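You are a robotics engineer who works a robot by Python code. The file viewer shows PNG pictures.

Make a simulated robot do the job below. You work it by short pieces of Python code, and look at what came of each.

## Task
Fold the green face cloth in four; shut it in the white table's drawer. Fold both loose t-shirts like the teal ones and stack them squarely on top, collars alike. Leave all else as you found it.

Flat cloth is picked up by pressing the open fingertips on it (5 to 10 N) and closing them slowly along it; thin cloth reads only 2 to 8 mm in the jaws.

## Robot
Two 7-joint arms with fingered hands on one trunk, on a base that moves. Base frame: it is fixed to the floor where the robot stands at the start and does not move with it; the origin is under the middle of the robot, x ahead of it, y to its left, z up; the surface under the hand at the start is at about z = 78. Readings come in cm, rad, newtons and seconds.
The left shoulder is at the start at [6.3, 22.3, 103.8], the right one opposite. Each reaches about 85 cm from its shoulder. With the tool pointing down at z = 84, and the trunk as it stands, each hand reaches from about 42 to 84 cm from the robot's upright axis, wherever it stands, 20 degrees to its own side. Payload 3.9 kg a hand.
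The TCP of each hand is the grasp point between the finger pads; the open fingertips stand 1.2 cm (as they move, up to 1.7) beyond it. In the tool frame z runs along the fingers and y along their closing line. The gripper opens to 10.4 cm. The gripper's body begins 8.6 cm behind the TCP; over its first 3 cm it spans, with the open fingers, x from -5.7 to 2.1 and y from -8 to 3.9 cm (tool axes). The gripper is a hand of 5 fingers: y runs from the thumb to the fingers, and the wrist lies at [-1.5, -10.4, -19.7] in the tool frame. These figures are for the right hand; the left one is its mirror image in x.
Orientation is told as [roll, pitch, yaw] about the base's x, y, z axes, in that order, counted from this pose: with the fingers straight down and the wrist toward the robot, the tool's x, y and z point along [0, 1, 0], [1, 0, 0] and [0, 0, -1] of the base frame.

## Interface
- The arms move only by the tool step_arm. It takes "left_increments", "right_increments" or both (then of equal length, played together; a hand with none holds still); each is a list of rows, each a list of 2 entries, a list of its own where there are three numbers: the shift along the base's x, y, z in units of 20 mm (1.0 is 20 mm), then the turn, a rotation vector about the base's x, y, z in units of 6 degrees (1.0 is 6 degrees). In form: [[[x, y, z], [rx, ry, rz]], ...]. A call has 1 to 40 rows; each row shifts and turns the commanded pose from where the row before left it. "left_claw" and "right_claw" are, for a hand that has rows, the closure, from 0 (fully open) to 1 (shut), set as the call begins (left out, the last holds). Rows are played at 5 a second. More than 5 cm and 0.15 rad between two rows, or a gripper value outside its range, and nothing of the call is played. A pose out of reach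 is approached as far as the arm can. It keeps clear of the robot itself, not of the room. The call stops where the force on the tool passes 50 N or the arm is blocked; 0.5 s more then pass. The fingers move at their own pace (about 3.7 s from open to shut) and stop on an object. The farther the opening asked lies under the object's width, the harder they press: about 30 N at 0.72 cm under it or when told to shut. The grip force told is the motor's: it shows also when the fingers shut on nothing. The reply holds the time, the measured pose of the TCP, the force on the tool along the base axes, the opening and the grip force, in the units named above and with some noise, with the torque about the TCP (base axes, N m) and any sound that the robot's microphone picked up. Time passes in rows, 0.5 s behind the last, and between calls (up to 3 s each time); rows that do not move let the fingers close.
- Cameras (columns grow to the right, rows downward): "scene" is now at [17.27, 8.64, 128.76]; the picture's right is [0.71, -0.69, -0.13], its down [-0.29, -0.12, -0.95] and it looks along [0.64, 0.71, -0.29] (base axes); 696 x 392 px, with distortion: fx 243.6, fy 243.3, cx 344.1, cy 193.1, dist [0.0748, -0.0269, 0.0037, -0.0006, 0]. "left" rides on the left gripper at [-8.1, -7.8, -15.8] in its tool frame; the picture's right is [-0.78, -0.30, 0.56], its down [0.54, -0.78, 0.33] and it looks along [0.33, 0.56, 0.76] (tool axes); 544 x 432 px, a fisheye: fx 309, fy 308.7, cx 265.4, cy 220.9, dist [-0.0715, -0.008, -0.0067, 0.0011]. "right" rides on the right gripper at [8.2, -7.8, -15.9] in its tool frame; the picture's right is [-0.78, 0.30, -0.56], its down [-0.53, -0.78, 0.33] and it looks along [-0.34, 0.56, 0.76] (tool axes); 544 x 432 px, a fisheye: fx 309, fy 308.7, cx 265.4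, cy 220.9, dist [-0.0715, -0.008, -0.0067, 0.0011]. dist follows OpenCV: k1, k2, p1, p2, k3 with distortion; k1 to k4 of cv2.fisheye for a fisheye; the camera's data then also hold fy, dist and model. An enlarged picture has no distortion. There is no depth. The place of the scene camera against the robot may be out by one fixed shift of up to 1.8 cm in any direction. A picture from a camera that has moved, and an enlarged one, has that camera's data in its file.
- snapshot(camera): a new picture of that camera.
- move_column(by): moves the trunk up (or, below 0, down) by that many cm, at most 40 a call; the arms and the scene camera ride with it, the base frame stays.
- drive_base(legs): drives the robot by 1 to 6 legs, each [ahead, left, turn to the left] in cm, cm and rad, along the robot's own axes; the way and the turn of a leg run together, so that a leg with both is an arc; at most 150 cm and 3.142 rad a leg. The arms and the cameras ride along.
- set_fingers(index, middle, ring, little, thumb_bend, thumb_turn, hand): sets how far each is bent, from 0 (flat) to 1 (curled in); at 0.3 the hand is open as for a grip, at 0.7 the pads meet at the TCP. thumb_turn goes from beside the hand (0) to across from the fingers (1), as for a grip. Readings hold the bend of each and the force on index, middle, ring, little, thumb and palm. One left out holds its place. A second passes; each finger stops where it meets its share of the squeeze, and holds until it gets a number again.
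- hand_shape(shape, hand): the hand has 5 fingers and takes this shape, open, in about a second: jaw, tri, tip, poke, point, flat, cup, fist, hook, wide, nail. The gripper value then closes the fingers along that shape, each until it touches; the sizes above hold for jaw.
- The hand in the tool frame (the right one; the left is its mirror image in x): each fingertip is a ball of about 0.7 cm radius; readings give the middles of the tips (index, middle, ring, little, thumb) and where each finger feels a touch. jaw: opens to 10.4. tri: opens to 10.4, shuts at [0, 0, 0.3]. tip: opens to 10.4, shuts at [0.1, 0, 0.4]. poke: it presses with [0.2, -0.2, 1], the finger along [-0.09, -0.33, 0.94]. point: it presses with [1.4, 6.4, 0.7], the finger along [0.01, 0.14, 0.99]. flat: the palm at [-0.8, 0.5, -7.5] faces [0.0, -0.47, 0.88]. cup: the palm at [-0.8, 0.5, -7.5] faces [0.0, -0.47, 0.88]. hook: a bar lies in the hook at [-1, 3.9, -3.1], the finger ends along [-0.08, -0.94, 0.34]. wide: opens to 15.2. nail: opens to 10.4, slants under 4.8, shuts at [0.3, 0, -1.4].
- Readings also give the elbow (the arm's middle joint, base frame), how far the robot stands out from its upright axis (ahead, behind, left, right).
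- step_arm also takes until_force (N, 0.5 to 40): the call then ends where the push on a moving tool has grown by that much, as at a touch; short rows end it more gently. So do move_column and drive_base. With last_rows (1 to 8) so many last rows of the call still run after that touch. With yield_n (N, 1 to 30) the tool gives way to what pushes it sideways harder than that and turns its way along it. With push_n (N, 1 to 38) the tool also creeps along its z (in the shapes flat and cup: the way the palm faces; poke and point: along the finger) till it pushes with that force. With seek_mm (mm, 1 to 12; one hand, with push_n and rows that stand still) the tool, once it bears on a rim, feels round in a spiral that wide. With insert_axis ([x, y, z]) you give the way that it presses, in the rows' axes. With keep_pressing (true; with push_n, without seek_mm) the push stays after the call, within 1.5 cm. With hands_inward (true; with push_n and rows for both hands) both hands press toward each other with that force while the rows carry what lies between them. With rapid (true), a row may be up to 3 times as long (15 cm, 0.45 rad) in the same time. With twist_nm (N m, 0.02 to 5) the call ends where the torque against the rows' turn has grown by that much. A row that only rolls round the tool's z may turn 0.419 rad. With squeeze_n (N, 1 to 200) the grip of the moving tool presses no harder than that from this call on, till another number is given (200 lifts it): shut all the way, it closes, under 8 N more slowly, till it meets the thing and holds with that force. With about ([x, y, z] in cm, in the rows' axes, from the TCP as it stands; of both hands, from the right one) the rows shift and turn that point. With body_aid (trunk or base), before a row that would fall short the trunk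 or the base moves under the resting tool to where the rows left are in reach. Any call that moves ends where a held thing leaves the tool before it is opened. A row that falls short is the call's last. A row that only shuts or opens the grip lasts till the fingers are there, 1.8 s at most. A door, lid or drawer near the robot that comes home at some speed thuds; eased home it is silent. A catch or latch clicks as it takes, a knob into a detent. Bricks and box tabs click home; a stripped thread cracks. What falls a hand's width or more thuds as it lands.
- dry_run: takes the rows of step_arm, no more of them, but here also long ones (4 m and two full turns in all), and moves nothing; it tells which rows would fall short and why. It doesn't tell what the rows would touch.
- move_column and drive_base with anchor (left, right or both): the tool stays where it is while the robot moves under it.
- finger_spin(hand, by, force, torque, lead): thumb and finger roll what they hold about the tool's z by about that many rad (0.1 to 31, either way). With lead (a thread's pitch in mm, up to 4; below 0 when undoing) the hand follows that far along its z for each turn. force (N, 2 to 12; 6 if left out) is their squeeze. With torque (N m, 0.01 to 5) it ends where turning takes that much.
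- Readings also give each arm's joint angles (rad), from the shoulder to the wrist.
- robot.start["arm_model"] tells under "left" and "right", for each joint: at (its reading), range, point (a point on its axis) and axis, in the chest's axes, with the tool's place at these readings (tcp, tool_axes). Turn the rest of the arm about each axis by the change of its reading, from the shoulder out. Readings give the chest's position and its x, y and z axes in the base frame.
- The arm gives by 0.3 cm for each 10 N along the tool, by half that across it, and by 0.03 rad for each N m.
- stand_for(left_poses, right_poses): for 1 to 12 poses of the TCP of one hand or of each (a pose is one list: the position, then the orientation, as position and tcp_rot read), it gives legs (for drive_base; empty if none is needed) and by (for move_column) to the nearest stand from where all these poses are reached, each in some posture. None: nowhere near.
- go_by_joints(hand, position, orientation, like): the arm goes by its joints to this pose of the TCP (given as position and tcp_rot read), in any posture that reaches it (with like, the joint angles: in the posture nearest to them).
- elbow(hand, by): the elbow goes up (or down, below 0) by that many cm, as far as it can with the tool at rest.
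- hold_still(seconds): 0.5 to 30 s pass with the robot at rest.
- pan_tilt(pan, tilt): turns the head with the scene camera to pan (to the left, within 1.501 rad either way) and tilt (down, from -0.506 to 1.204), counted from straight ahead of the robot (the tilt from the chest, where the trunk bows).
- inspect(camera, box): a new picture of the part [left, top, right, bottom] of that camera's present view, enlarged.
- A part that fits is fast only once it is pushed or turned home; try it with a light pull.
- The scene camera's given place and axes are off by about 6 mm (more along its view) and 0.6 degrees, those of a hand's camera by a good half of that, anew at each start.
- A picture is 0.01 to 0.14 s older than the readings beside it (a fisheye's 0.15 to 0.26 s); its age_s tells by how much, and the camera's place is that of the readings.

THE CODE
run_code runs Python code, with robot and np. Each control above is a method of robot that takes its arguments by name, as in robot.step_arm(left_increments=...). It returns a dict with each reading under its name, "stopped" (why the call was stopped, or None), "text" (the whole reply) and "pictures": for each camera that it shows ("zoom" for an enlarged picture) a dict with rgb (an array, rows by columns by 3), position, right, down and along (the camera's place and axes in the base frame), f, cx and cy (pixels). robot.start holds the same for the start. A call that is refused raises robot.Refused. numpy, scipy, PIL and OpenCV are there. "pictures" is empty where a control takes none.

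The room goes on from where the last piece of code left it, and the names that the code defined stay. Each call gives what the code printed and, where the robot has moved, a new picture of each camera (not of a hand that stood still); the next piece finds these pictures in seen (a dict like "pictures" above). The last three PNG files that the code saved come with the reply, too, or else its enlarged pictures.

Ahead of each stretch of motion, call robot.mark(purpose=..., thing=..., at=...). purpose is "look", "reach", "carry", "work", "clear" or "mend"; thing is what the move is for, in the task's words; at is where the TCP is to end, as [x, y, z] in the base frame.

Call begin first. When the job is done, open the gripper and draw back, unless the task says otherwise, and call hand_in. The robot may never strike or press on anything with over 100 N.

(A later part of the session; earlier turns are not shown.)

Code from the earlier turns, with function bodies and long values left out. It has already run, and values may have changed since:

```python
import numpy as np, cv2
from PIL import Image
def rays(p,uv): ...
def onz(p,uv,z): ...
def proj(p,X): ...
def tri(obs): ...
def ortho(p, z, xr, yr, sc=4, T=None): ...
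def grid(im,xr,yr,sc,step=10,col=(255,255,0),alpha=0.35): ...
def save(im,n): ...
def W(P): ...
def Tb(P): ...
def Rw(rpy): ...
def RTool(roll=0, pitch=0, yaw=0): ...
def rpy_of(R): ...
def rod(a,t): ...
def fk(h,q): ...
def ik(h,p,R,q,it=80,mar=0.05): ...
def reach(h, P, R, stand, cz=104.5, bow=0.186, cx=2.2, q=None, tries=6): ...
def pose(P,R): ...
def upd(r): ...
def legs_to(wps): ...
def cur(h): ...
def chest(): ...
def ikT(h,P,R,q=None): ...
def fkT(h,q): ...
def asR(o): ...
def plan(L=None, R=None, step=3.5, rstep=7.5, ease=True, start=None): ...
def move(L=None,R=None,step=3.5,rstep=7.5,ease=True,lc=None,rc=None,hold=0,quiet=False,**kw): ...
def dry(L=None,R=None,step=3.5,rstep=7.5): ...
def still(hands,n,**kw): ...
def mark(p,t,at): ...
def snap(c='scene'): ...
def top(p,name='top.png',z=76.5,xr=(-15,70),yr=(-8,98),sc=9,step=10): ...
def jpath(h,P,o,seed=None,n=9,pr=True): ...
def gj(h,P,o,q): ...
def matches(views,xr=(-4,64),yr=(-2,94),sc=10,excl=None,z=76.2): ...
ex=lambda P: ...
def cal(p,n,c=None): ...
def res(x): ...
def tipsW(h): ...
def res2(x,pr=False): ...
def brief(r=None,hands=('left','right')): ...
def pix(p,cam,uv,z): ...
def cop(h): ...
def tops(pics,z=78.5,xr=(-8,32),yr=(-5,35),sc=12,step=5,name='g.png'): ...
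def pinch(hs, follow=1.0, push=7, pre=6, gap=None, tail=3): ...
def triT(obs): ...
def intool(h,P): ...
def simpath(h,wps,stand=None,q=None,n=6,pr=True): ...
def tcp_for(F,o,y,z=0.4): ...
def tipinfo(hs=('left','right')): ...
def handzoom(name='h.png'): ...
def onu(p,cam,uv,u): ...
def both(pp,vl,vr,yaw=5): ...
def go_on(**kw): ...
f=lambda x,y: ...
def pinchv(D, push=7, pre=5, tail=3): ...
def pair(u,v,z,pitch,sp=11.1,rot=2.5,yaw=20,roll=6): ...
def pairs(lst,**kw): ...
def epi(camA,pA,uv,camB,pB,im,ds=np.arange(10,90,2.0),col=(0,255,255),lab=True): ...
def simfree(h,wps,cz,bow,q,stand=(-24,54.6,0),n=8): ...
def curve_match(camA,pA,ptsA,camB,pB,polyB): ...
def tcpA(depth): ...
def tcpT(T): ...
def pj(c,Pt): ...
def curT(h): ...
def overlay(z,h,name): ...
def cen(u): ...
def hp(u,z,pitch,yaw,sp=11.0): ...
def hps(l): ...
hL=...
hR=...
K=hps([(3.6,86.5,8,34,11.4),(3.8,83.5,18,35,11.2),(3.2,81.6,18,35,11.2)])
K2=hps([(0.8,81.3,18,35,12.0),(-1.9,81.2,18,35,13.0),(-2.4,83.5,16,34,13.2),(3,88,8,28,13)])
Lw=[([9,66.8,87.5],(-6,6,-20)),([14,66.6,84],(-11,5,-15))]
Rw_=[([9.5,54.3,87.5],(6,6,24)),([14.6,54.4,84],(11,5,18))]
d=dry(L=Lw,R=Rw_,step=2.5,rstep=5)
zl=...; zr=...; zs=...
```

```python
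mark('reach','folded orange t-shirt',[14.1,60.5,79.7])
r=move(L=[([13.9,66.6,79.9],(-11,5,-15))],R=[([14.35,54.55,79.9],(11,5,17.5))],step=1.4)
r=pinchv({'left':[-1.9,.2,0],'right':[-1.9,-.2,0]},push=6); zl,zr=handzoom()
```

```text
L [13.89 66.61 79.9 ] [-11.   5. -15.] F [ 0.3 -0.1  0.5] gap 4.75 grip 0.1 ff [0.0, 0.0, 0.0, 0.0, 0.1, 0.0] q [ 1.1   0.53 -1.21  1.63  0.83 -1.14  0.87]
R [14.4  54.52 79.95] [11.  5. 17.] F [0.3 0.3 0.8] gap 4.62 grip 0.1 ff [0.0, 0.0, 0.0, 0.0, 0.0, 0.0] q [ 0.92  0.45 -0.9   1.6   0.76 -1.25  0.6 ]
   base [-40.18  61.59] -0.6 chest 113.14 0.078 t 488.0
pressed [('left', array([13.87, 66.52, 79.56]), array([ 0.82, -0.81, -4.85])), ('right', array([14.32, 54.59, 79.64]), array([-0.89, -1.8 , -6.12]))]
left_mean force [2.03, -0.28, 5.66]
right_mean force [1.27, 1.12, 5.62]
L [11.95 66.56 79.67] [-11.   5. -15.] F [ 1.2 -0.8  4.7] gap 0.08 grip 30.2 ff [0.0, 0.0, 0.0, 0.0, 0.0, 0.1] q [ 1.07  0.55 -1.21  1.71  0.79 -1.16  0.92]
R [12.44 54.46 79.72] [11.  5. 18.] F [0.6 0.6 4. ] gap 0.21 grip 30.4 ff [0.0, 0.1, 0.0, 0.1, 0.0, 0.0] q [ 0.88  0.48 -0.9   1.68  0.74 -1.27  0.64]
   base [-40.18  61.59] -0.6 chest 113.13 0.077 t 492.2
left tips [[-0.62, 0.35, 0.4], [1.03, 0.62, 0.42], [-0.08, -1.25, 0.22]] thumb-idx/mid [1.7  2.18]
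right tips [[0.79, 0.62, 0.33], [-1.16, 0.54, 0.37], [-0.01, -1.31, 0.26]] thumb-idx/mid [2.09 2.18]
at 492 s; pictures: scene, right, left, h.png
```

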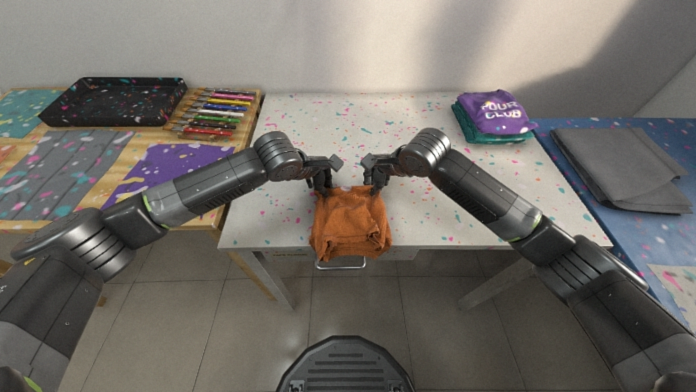

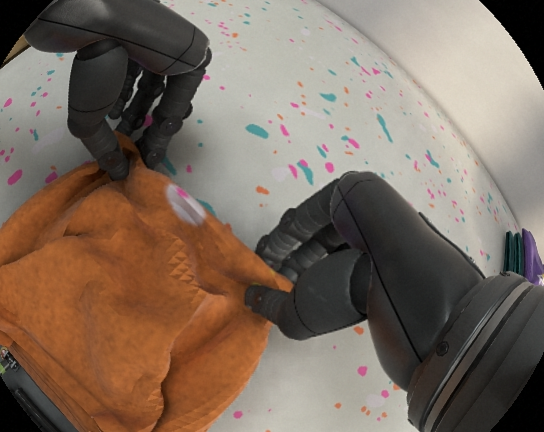

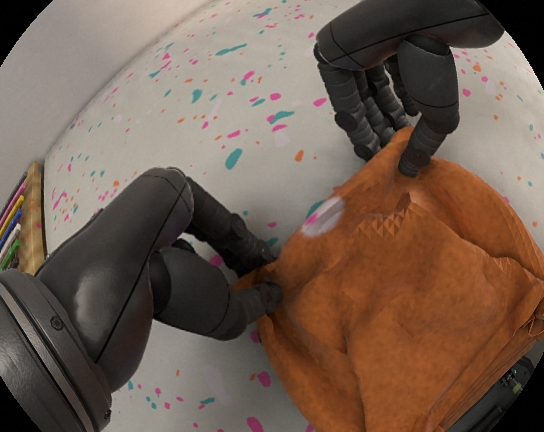

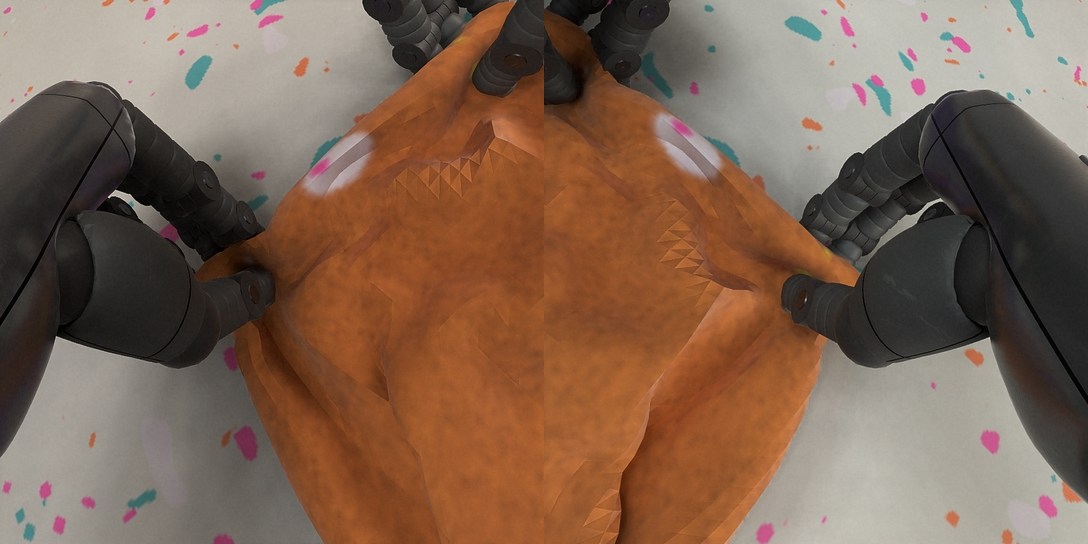

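```python
K=pairs([(13,60.5,84,3),(15,60.5,94,-6),(16,60.5,106,-15)],sp=12.15,rot=2,yaw=18,roll=9)
d=dry(**K,step=2.2)
if 'every row' in d['text']:
    mark('carry','folded orange t-shirt',[16,60.5,106])
    r=move(**K,step=2.2,hold=2); tipinfo(); zl,zr=handzoom()
    zs=robot.inspect(camera='scene',box=[270,70,430,220])['pictures']['zoom']
    Image.fromarray(zs['rgb']).resize((1392,780),Image.LANCZOS).save('zs.png')
```

```text
14 rows: every row is in reach
left fingertips at the last pose, as now bent (base frame): [[95.4, 95.1, 105.4], [95.6, 96.5, 105.3], [95.1, 98.5, 105.1], [95.2, 100.2, 106.2], [93.8, 95.6, 105.2]]
right fingertips at the last pose, as now bent (base frame): [[98.1, 84.9, 105.5], [99.0, 83.1, 105.3], [99.3, 81.6, 105.2], [100.2, 80.2, 106.3], [96.8, 83.3, 105.1]]
left_mean force [0.47, -1.08, -0.53]
right_mean force [-0.55, 1.81, -0.5]
L [ 15.73  66.65 105.67] [ -9. -15. -16.] F [ 0.5 -1.  -0.6] gap 0.0 grip 30.7 ff [0.0, 0.1, 0.0, 0.0, 0.1, 0.0] q [ 1.44  0.58 -1.01  1.87  0.9  -1.36  0.9 ]
R [ 16.17  54.41 105.67] [  9. -15.  20.] F [-0.3  1.9 -0.7] gap 0.0 grip 30.5 ff [0.0, 0.0, 0.0, 0.0, 0.0, 0.1] q [ 1.25  0.48 -0.72  1.83  0.86 -1.46  0.63]
   base [-40.18  61.59] -0.6 chest 113.08 0.079 t 495.9
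left tips [[-0.61, 0.59, 0.48], [1.05, 0.58, 0.54], [-0.18, -1.07, 0.24]] thumb-idx/mid [1.73 2.08]
right tips [[0.65, 0.65, 0.64], [-1.08, 0.54, 0.68], [0.15, -1.1, 0.24]] thumb-idx/mid [1.86 2.1 ]
at 497 s; pictures: scene, right, left, h.png, zs.png
```

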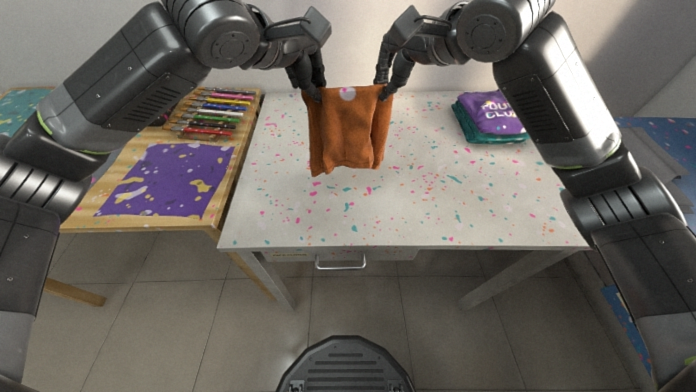

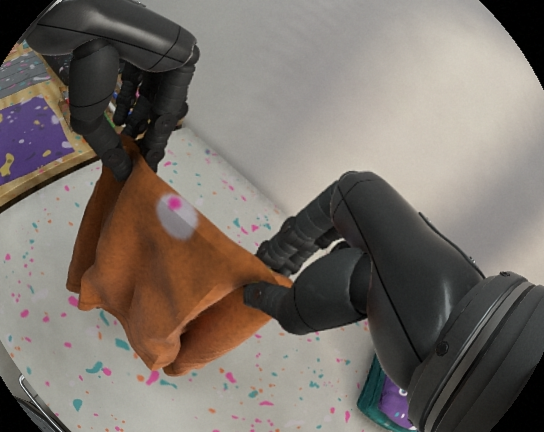

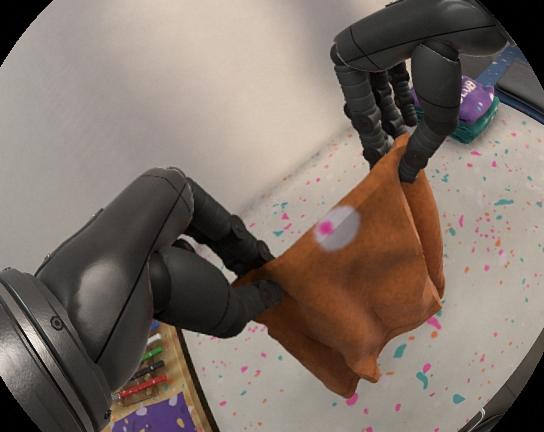

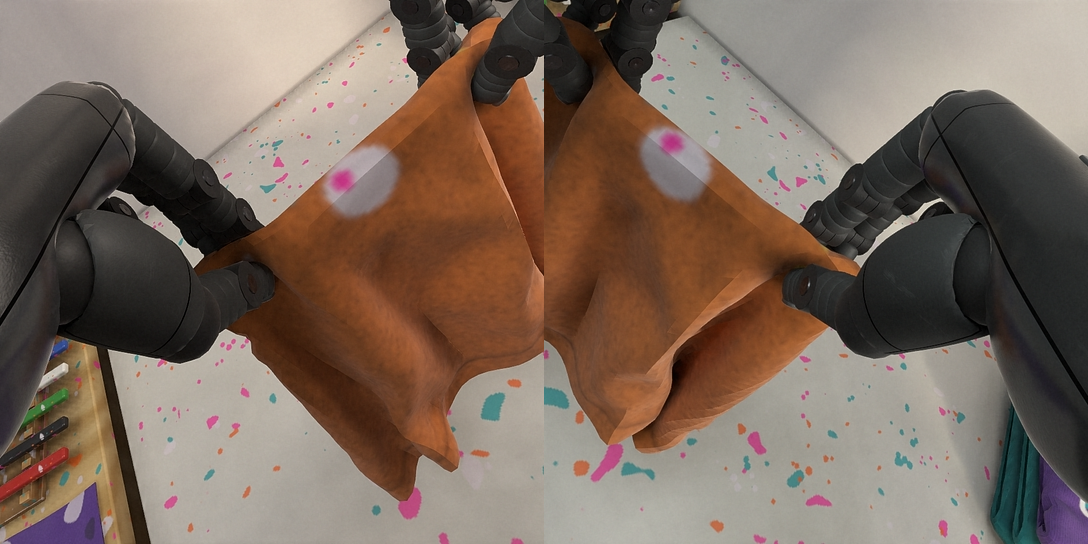

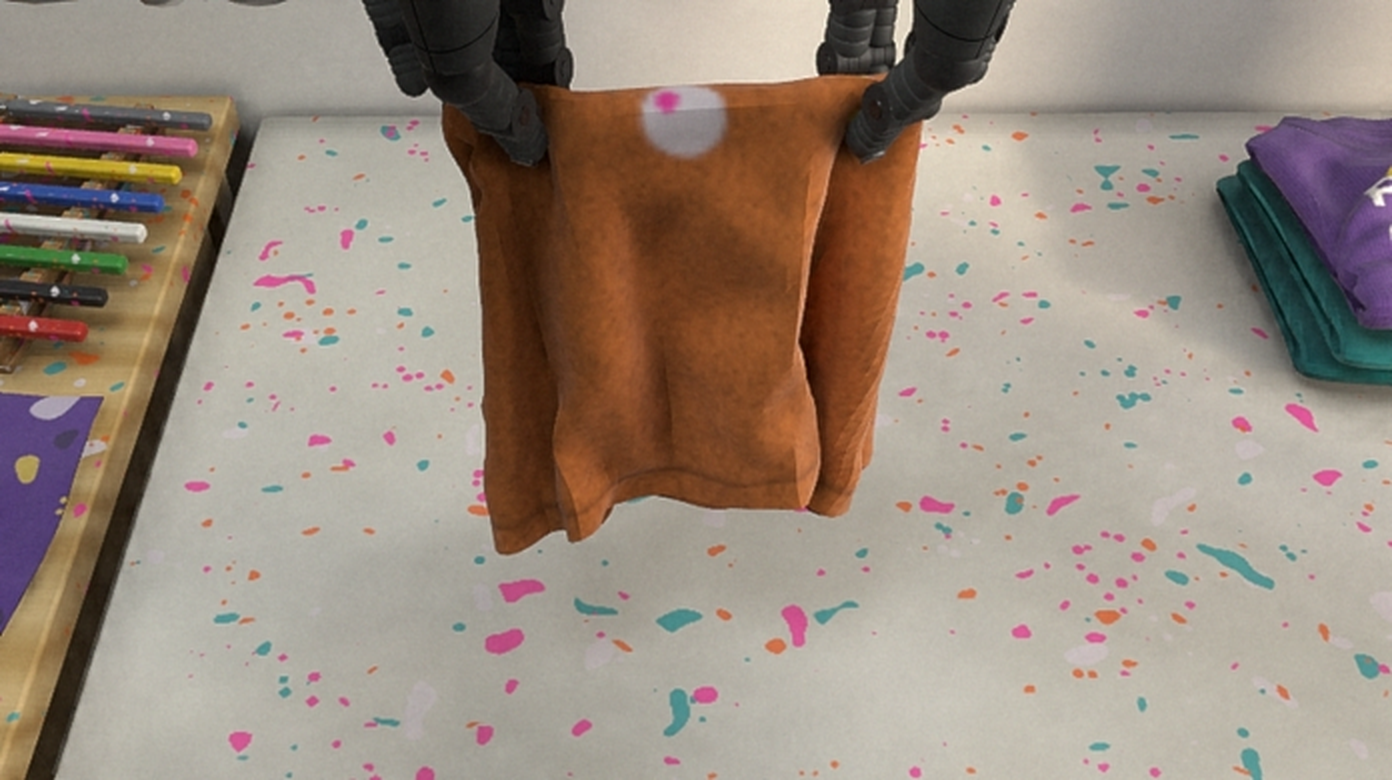

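```python
print('L low',triT([('scene',zs,(503/2,553/2)),('left',zl,(403,499))]))
print('L tuck',triT([('scene',zs,(575/2,541/2)),('left',zl,(454,469))]))
print('R low',triT([('scene',zs,(838/2,516/2)),('right',zr,(650-544,452))]))
print('R tuck',triT([('scene',zs,(803/2,508/2)),('right',zr,(610-544,444))]))
print('top L',triT([('scene',zs,(445/2,104/2)),('left',zl,(196,272))]),'top R',triT([('scene',zs,(915/2,85/2)),('right',zr,(858-544,268))]))
print('dot',triT([('scene',zs,(666/2,102/2)),('left',zl,(342,180)),('right',zr,(671-544,143))]))
mark('carry','folded orange t-shirt',[32.5,33.2,105.7])
r=upd(robot.drive_base(legs=legs_to([(-23.8,34.4,0)]))); brief(r); tipinfo()
upd(robot.pan_tilt(pan=-0.25,tilt=0.7))
ps=snap('scene'); pl=snap('left'); pr=snap('right')
```

```text
L low (array([10.79, 69.12, 86.81]), array([1.9, 3.1]))
L tuck (array([ 9.98, 65.7 , 88.48]), array([1.7, 2.7]))
R low (array([13.04, 53.4 , 86.53]), array([0.2, 0.4]))
R tuck (array([11.16, 55.49, 89.18]), array([0.5, 0.9]))
top L (array([ 18.48,  69.55, 104.05]), array([4.4, 7. ])) top R (array([ 18.07,  52.34, 105.05]), array([3.8, 6.7]))
dot (array([ 15.11,  61.66, 106.18]), array([2.8, 3.3, 2.2]))
L [ 32.44  40.12 105.59] [ -9. -15. -15.] F [ 0.3 -1.2 -0.8] gap 0.0 grip 29.8 ff [0.0, 0.0, 0.0, 0.1, 0.0, 0.0] q [ 1.44  0.58 -1.01  1.87  0.9  -1.36  0.9 ]
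R [ 32.99  27.9  105.65] [  9. -15.  21.] F [-0.9  2.  -0.5] gap 0.0 grip 30.0 ff [0.0, 0.1, 0.0, 0.0, 0.1, 0.0] q [ 1.25  0.48 -0.72  1.83  0.86 -1.46  0.63]
   base [-23.5   34.71] 0.1 chest 113.08 0.08 t 499.5
left tips [[-0.61, 0.59, 0.48], [1.05, 0.58, 0.54], [-0.18, -1.07, 0.24]] thumb-idx/mid [1.73 2.08]
right tips [[0.65, 0.65, 0.64], [-1.08, 0.54, 0.68], [0.15, -1.1, 0.24]] thumb-idx/mid [1.86 2.1 ]
at 501 s; pictures: scene, right, left
```

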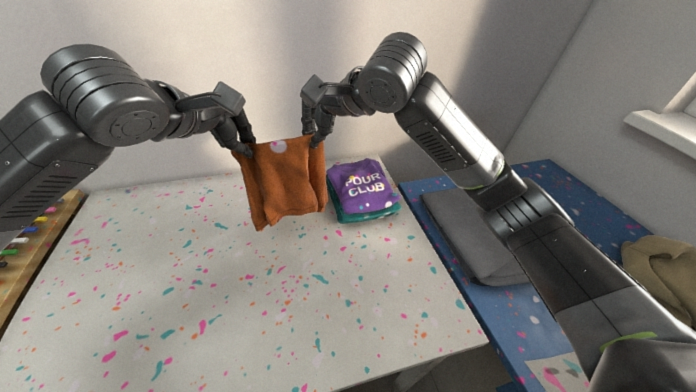

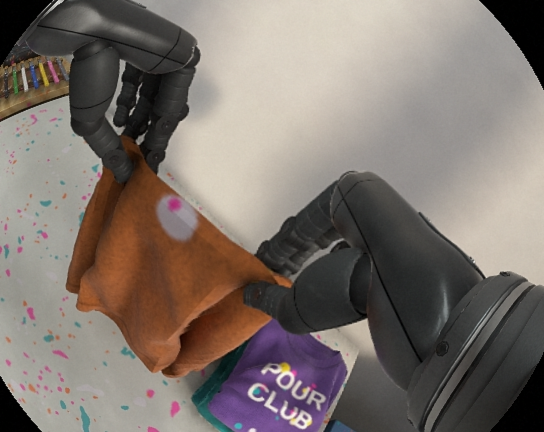

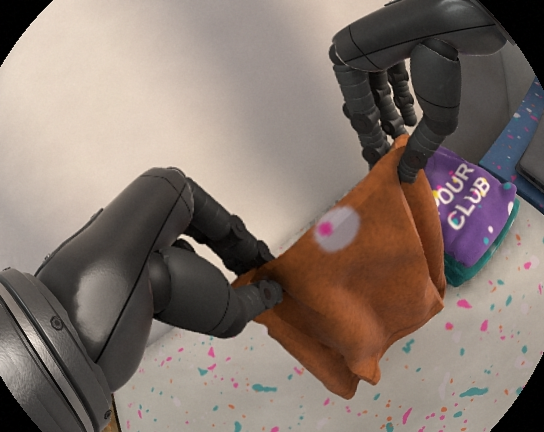

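```python
zs=robot.inspect(camera='scene',box=[310,150,420,230])['pictures']['zoom']
Image.fromarray(zs['rgb']).resize((1392,780),Image.LANCZOS).save('zs.png')
zr=robot.inspect(camera='right',box=[190,290,360,432])['pictures']['zoom']
Image.fromarray(zr['rgb']).resize((1088,1088),Image.LANCZOS).save('zr.png')
zl=robot.inspect(camera='left',box=[400,140,544,290])['pictures']['zoom']
Image.fromarray(zl['rgb']).resize((1088,1088),Image.LANCZOS).save('zl.png')
```

```text
at 501 s; pictures: zs.png, zr.png, zl.png
```

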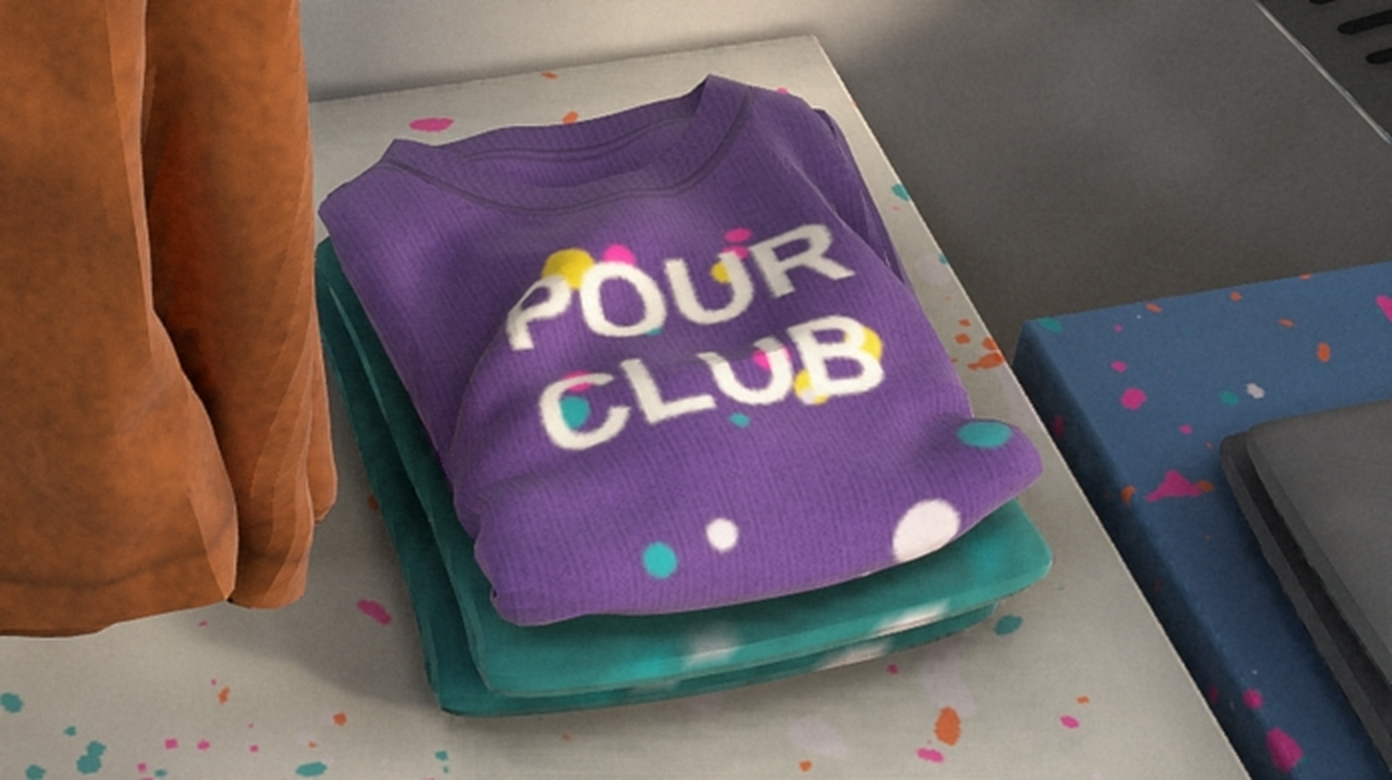

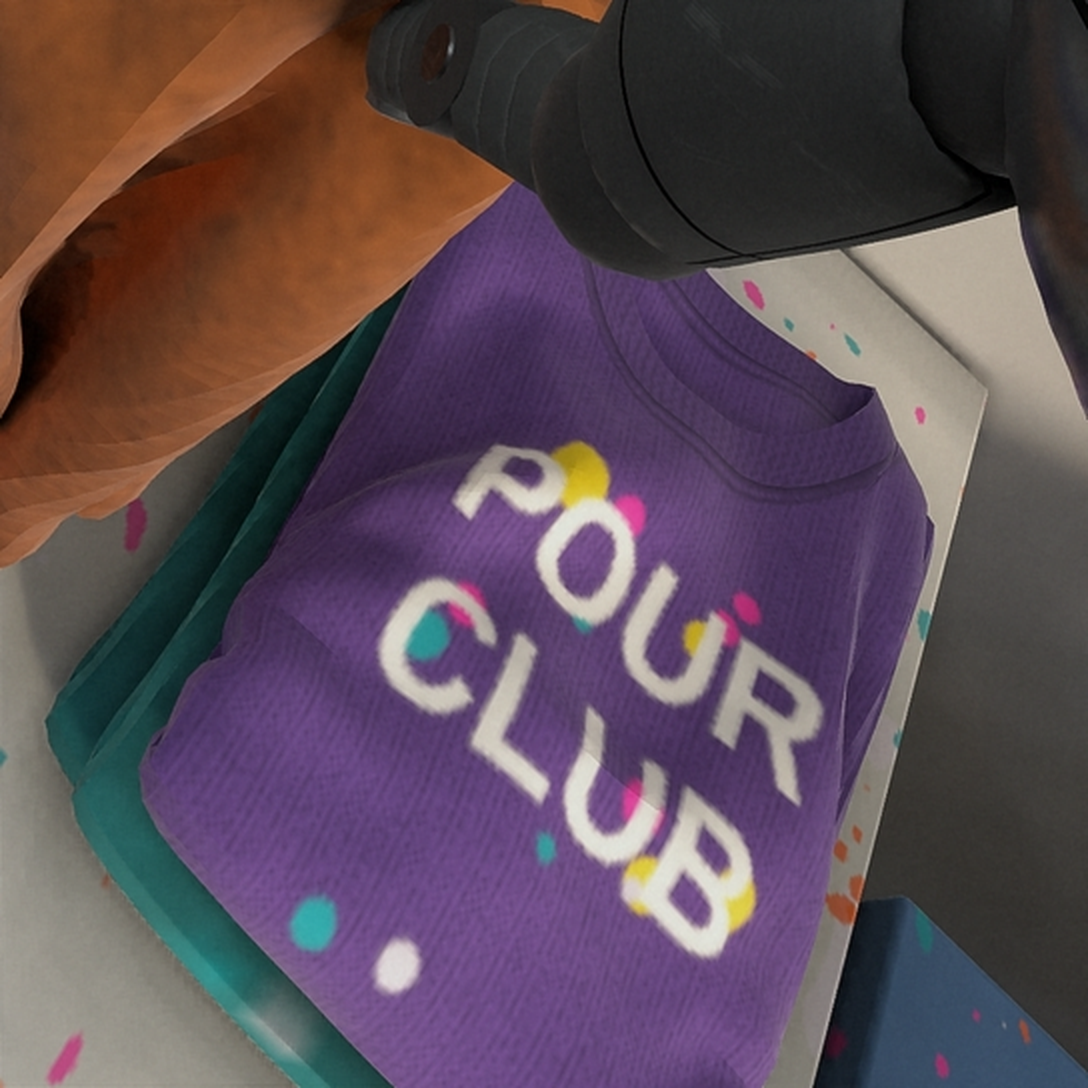

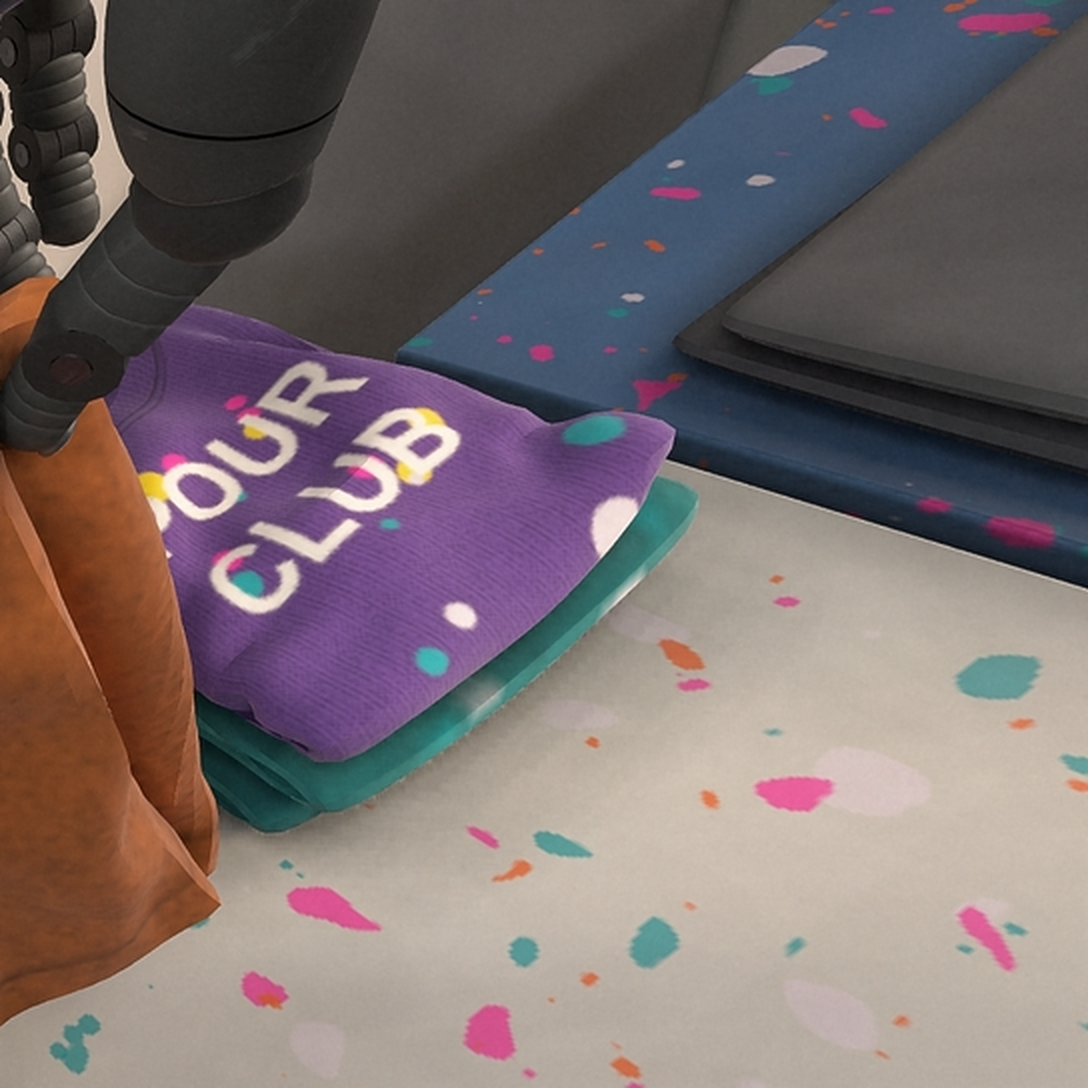

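```python
def t3(nm,s=None,r=None,l=None):
    o=[]
    if s: o.append(('scene',zs,(s[0]/2,s[1]/2)))
    if r: o.append(('right',zr,(r[0]/2,r[1]/2)))
    if l: o.append(('left',zl,(l[0]/2,l[1]/2)))
    print(nm,*triT(o))
t3('teal dot',(659,560),(314,922),(431,661))
t3('white dot',(721,535),(397,965),(460,615))
t3('small teal',(740,421),(546,848),(389,524))
t3('pink top',(738,236),(746,608),(237,402))
t3('pink O',(617,255),(629,511),(174,461))
t3('C dot',(574,412),(428,636),(248,582))
t3('collar R',(710,74),(874,387))
t3('R foot',(851,273),(800,803),(366,378))
t3('right teal',(984,433),None,(594,430))
t3('near L',(515,622),(145,795),(330,758))
t3('near R',(1041,465),None,(673,430))
t3('teal near L',(490,692),(75,815),(325,810))
t3('teal near R',(1050,565),None,(697,492))
print('collar L',pix(zs,'scene',(395/2,140/2),83.5),'shoulder L',pix(zs,'scene',(320/2,208/2),83.3))
```

```text
teal dot [30.72 16.66 84.4 ] [3.  3.5 3.3]
white dot [31.23 14.7  84.39] [2.5 3.6 3. ]
small teal [34.67 13.04 85.09] [2.5 3.8 2.9]
pink top [42.49 10.44 84.99] [2.2 2.4 1.9]
pink O [41.77 14.62 85.62] [2.6 2.1 1.9]
C dot [36.27 17.5  84.93] [2.6 3.  2.4]
collar R [51.72  8.31 84.2 ] [1.8 2. ]
R foot [39.14  8.07 85.87] [1.9 4.5 2.8]
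right teal [33.15  6.15 84.51] [2.3 1.9]
near L [30.74 20.66 82.89] [3.  6.2 4.2]
near R [31.69  5.01 84.33] [3.  2.6]
teal near L [30.23 21.36 80.7 ] [2.3 9.2 4.9]
teal near R [30.73  4.47 81.13] [1.1 0.9]
collar L [[51.6 19.2 83.5]] shoulder L [[48.95 22.29 83.3 ]]
at 501 s; pictures: none, as the robot has not moved
```

```python
SP=dict(sp=12.2,rot=2.5,yaw=19,roll=7)
K=pairs([(43,22,109,-26),(54.4,13.9,108,-38)],**SP)
KK=pairs([(54.4,13.9,104,-42),(51.8,13.8,101.2,-44),(44,13.5,94.5,-48),(37.5,13.25,89.3,-48),(32.4,13.05,87,-47)],**SP)
d=dry(L=K['L']+KK['L'],R=K['R']+KK['R'],step=2.5)
if 'every row' in d['text']:
    mark('carry','folded orange t-shirt',[32.4,13.05,87])
    r=move(**K,step=2.4,hold=2); tipinfo()
    zs=robot.inspect(camera='scene',box=[280,80,440,230])['pictures']['zoom']
    Image.fromarray(zs['rgb']).resize((1392,780),Image.LANCZOS).save('zs.png')
```

```text
26 rows: every row is in reach
left fingertips at the last pose, as now bent (base frame): [[121.4, 52.1, 87.2], [121.7, 53.6, 87.1], [121.3, 55.5, 86.7], [120.7, 57.2, 87.6], [120.2, 52.6, 86.2]]
right fingertips at the last pose, as now bent (base frame): [[124.2, 42.0, 87.2], [125.0, 40.6, 86.9], [125.6, 38.8, 86.7], [126.0, 37.1, 87.6], [123.3, 40.7, 86.0]]
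left_mean force [0.52, -0.49, -0.67]
right_mean force [-0.71, 1.55, -0.36]
L [ 54.09  20.09 108.07] [ -7. -38. -17.] F [ 0.4 -0.7 -0.6] gap 0.0 grip 30.5 ff [0.0, 0.0, 0.0, 0.0, 0.0, 0.1] q [ 1.65 -0.21 -1.3   0.52  0.65 -0.51  0.81]
R [ 54.59   7.81 108.02] [  7. -38.  22.] F [-0.5  1.4 -0.4] gap 0.0 grip 29.7 ff [0.0, 0.1, 0.0, 0.0, 0.0, 0.1] q [ 1.34  0.47 -0.46  0.85  1.28 -0.84 -0.5 ]
   base [-23.5   34.71] 0.2 chest 113.15 0.08 t 505.5
left tips [[-0.61, 0.59, 0.48], [1.05, 0.58, 0.54], [-0.18, -1.07, 0.24]] thumb-idx/mid [1.73 2.08]
right tips [[0.59, 0.84, 0.64], [-1.05, 0.65, 0.67], [0.08, -1.0, 0.35]] thumb-idx/mid [1.93 2.03]
at 506 s; pictures: scene, right, left, zs.png
```

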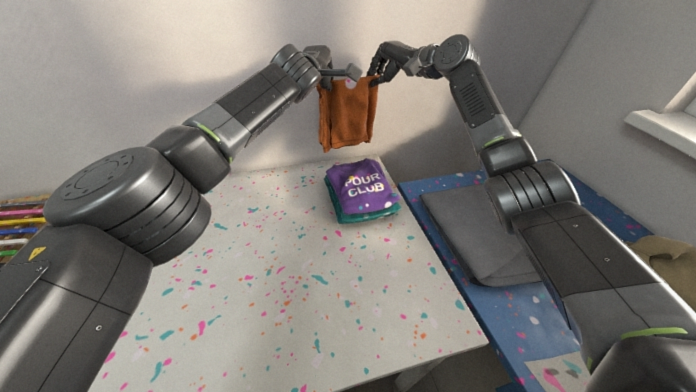

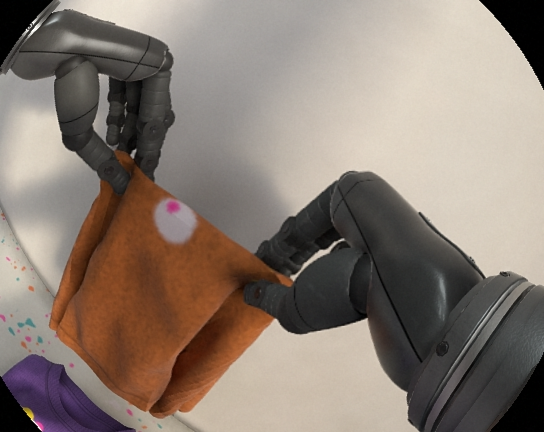

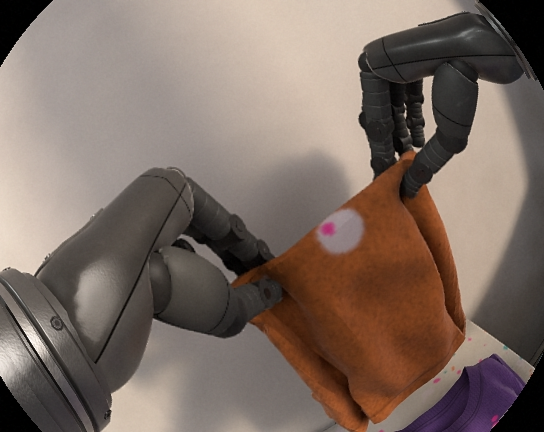

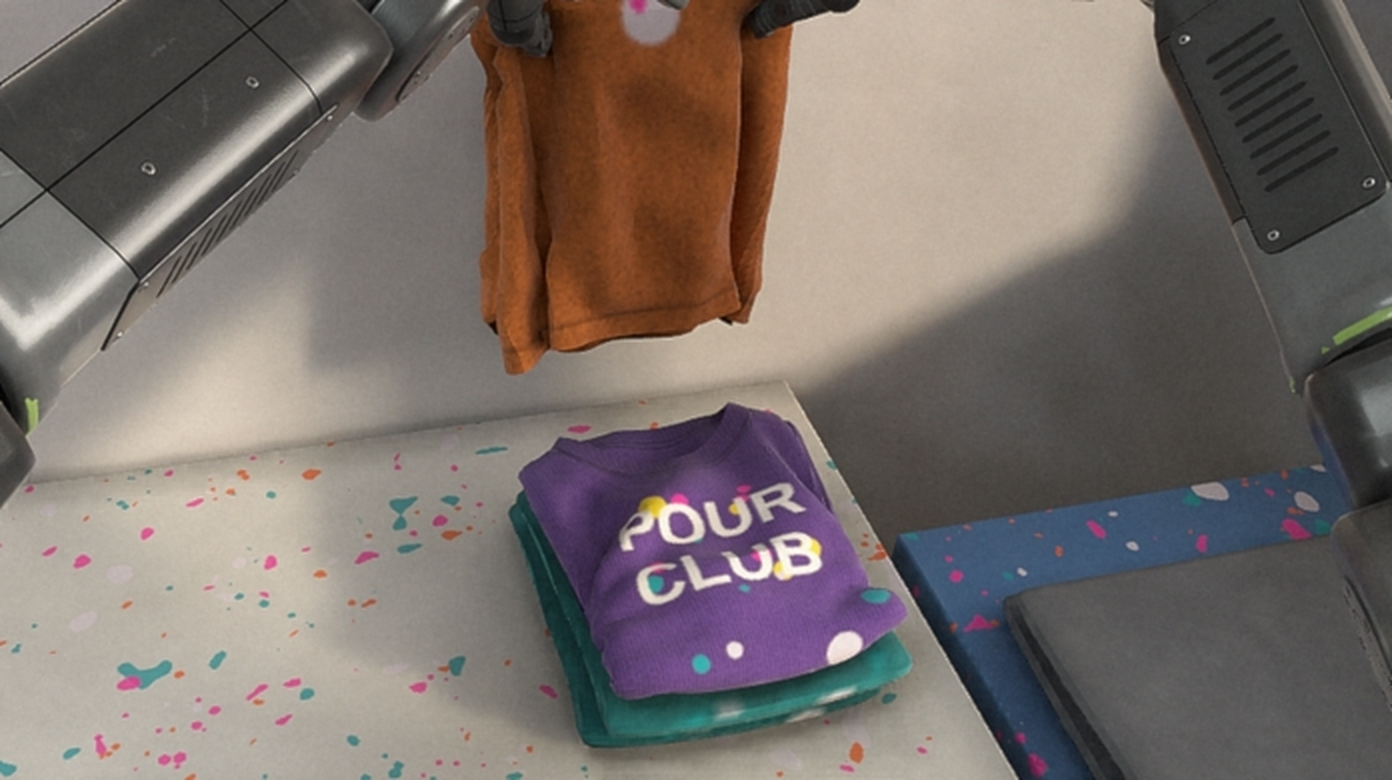

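```python
zr=robot.inspect(camera='right',box=[20,250,220,432])['pictures']['zoom']
Image.fromarray(zr['rgb']).resize((1088,1088),Image.LANCZOS).save('zr.png')
zl=robot.inspect(camera='left',box=[290,250,490,432])['pictures']['zoom']
Image.fromarray(zl['rgb']).resize((1088,1088),Image.LANCZOS).save('zl.png')
zs=robot.inspect(camera='scene',box=[295,105,405,175])['pictures']['zoom']
Image.fromarray(zs['rgb']).resize((1392,780),Image.LANCZOS).save('zs.png')
```

```text
at 506 s; pictures: zr.png, zl.png, zs.png
```

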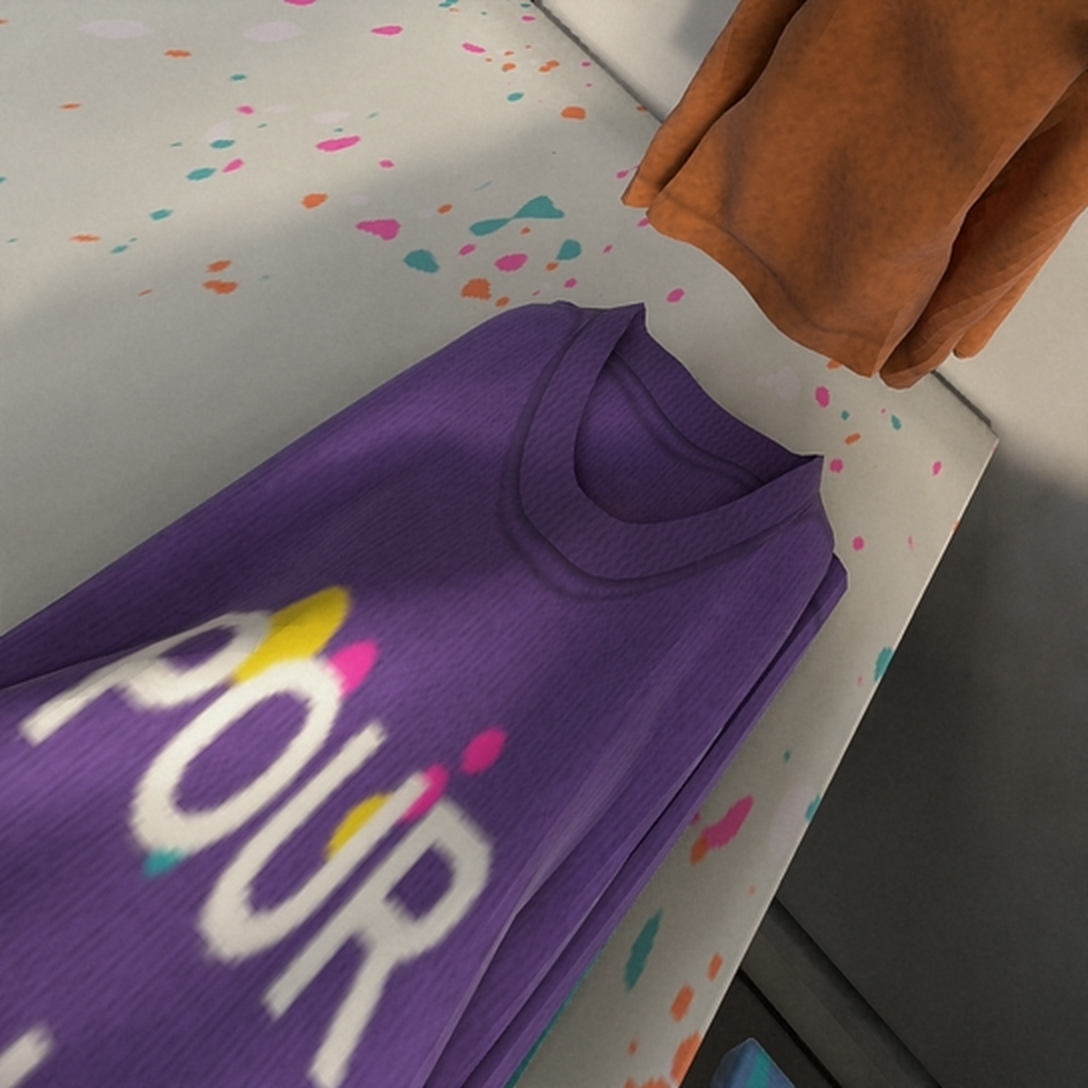

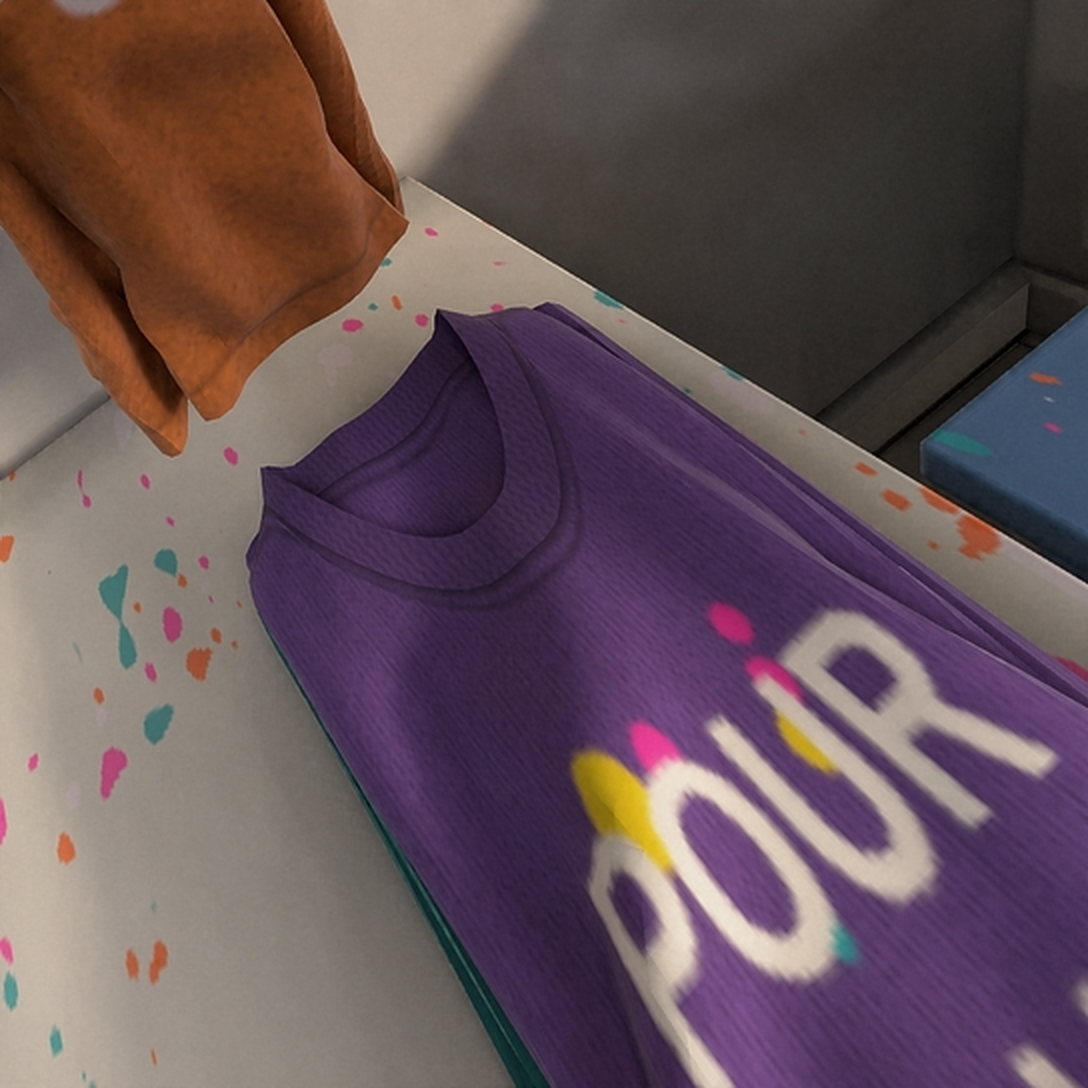

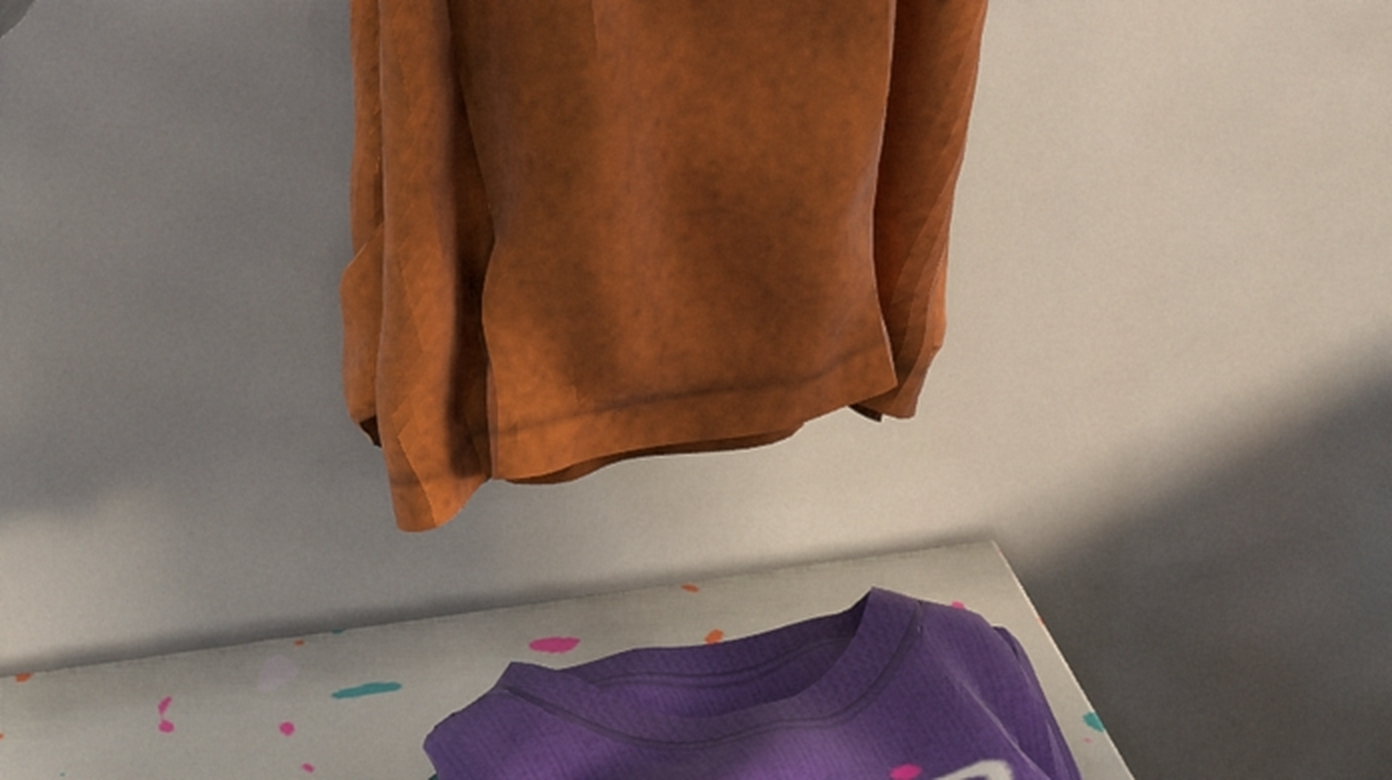

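```python
t3('L low',(415,531),(625,203),(172,456))
t3('L tuck',(497,478),(650,222),(210,419))
t3('R tuck',(897,387),(873,375),(407,222))
t3('R low',(905,417),(897,388))
t3('collar L',(513,662),(643,303),(262,467))
t3('collar R',(875,588),(823,456),(437,309))
t3('far R',(1010,628),(845,570),(553,304))
```

```text
L low [51.33 22.05 88.66] [3.  2.3 4.2]
L tuck [50.55 19.83 90.49] [3.  3.1 3.9]
R tuck [51.41  8.53 91.22] [5.2 0.3 3.8]
R low [52.75  7.4  89.35] [0.4 0.3]
collar L [51.74 19.38 83.47] [4.1 0.7 3.1]
collar R [52.22  8.3  83.76] [5.3 0.9 4.1]
far R [50.42  4.6  83.  ] [5.2 1.2 3.1]
at 506 s; pictures: none, as the robot has not moved
```

```python
K=pairs([(54.5,13.4,104.2,-42),(50.5,13.35,102.8,-44),(46.5,13.2,100.2,-46),(42,13.05,96.3,-48)],**SP)
d=dry(**K,step=1.6,rstep=4)
if 'every row' in d['text']:
    mark('carry','folded orange t-shirt',[32.6,12.7,87])
    r=move(**K,step=1.6,rstep=4); tipinfo()
    zs=robot.inspect(camera='scene',box=[300,120,430,230])['pictures']['zoom']
    Image.fromarray(zs['rgb']).resize((1392,780),Image.LANCZOS).save('zs.png'); zl,zr=handzoom()
```

```text
13 rows: every row is in reach
left fingertips at the last pose, as now bent (base frame): [[130.9, 54.0, 96.4], [131.2, 55.6, 96.3], [130.8, 57.4, 96.0], [130.2, 59.1, 96.8], [129.7, 54.5, 95.4]]
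right fingertips at the last pose, as now bent (base frame): [[133.7, 44.0, 96.6], [134.7, 42.7, 96.2], [135.1, 40.8, 96.0], [135.5, 39.0, 96.9], [132.9, 42.8, 95.4]]
L [41.78 19.06 96.31] [ -7. -48. -16.] F [ 0.  -0.4 -0.7] gap 0.0 grip 29.8 ff [0.0, 0.0, 0.0, 0.0, 0.1, 0.1] q [ 1.32  0.07 -1.47  1.35 -0.24 -0.88  1.59]
R [42.25  6.9  96.29] [  7. -48.  21.] F [-0.2  2.   0.2] gap 0.0 grip 29.9 ff [0.1, 0.0, 0.0, 0.0, 0.0, 0.1] q [ 0.64  0.71 -0.27  1.55  1.37 -0.51 -0.45]
   base [-23.5   34.71] 0.2 chest 113.03 0.08 t 510.4
left tips [[-0.55, 0.72, 0.45], [1.39, 0.6, 0.52], [-0.14, -0.98, 0.16]] thumb-idx/mid [1.77 2.23]
right tips [[0.59, 0.84, 0.64], [-1.05, 0.65, 0.67], [0.08, -1.0, 0.35]] thumb-idx/mid [1.93 2.03]
at 511 s; pictures: scene, right, left, zs.png, h.png
```

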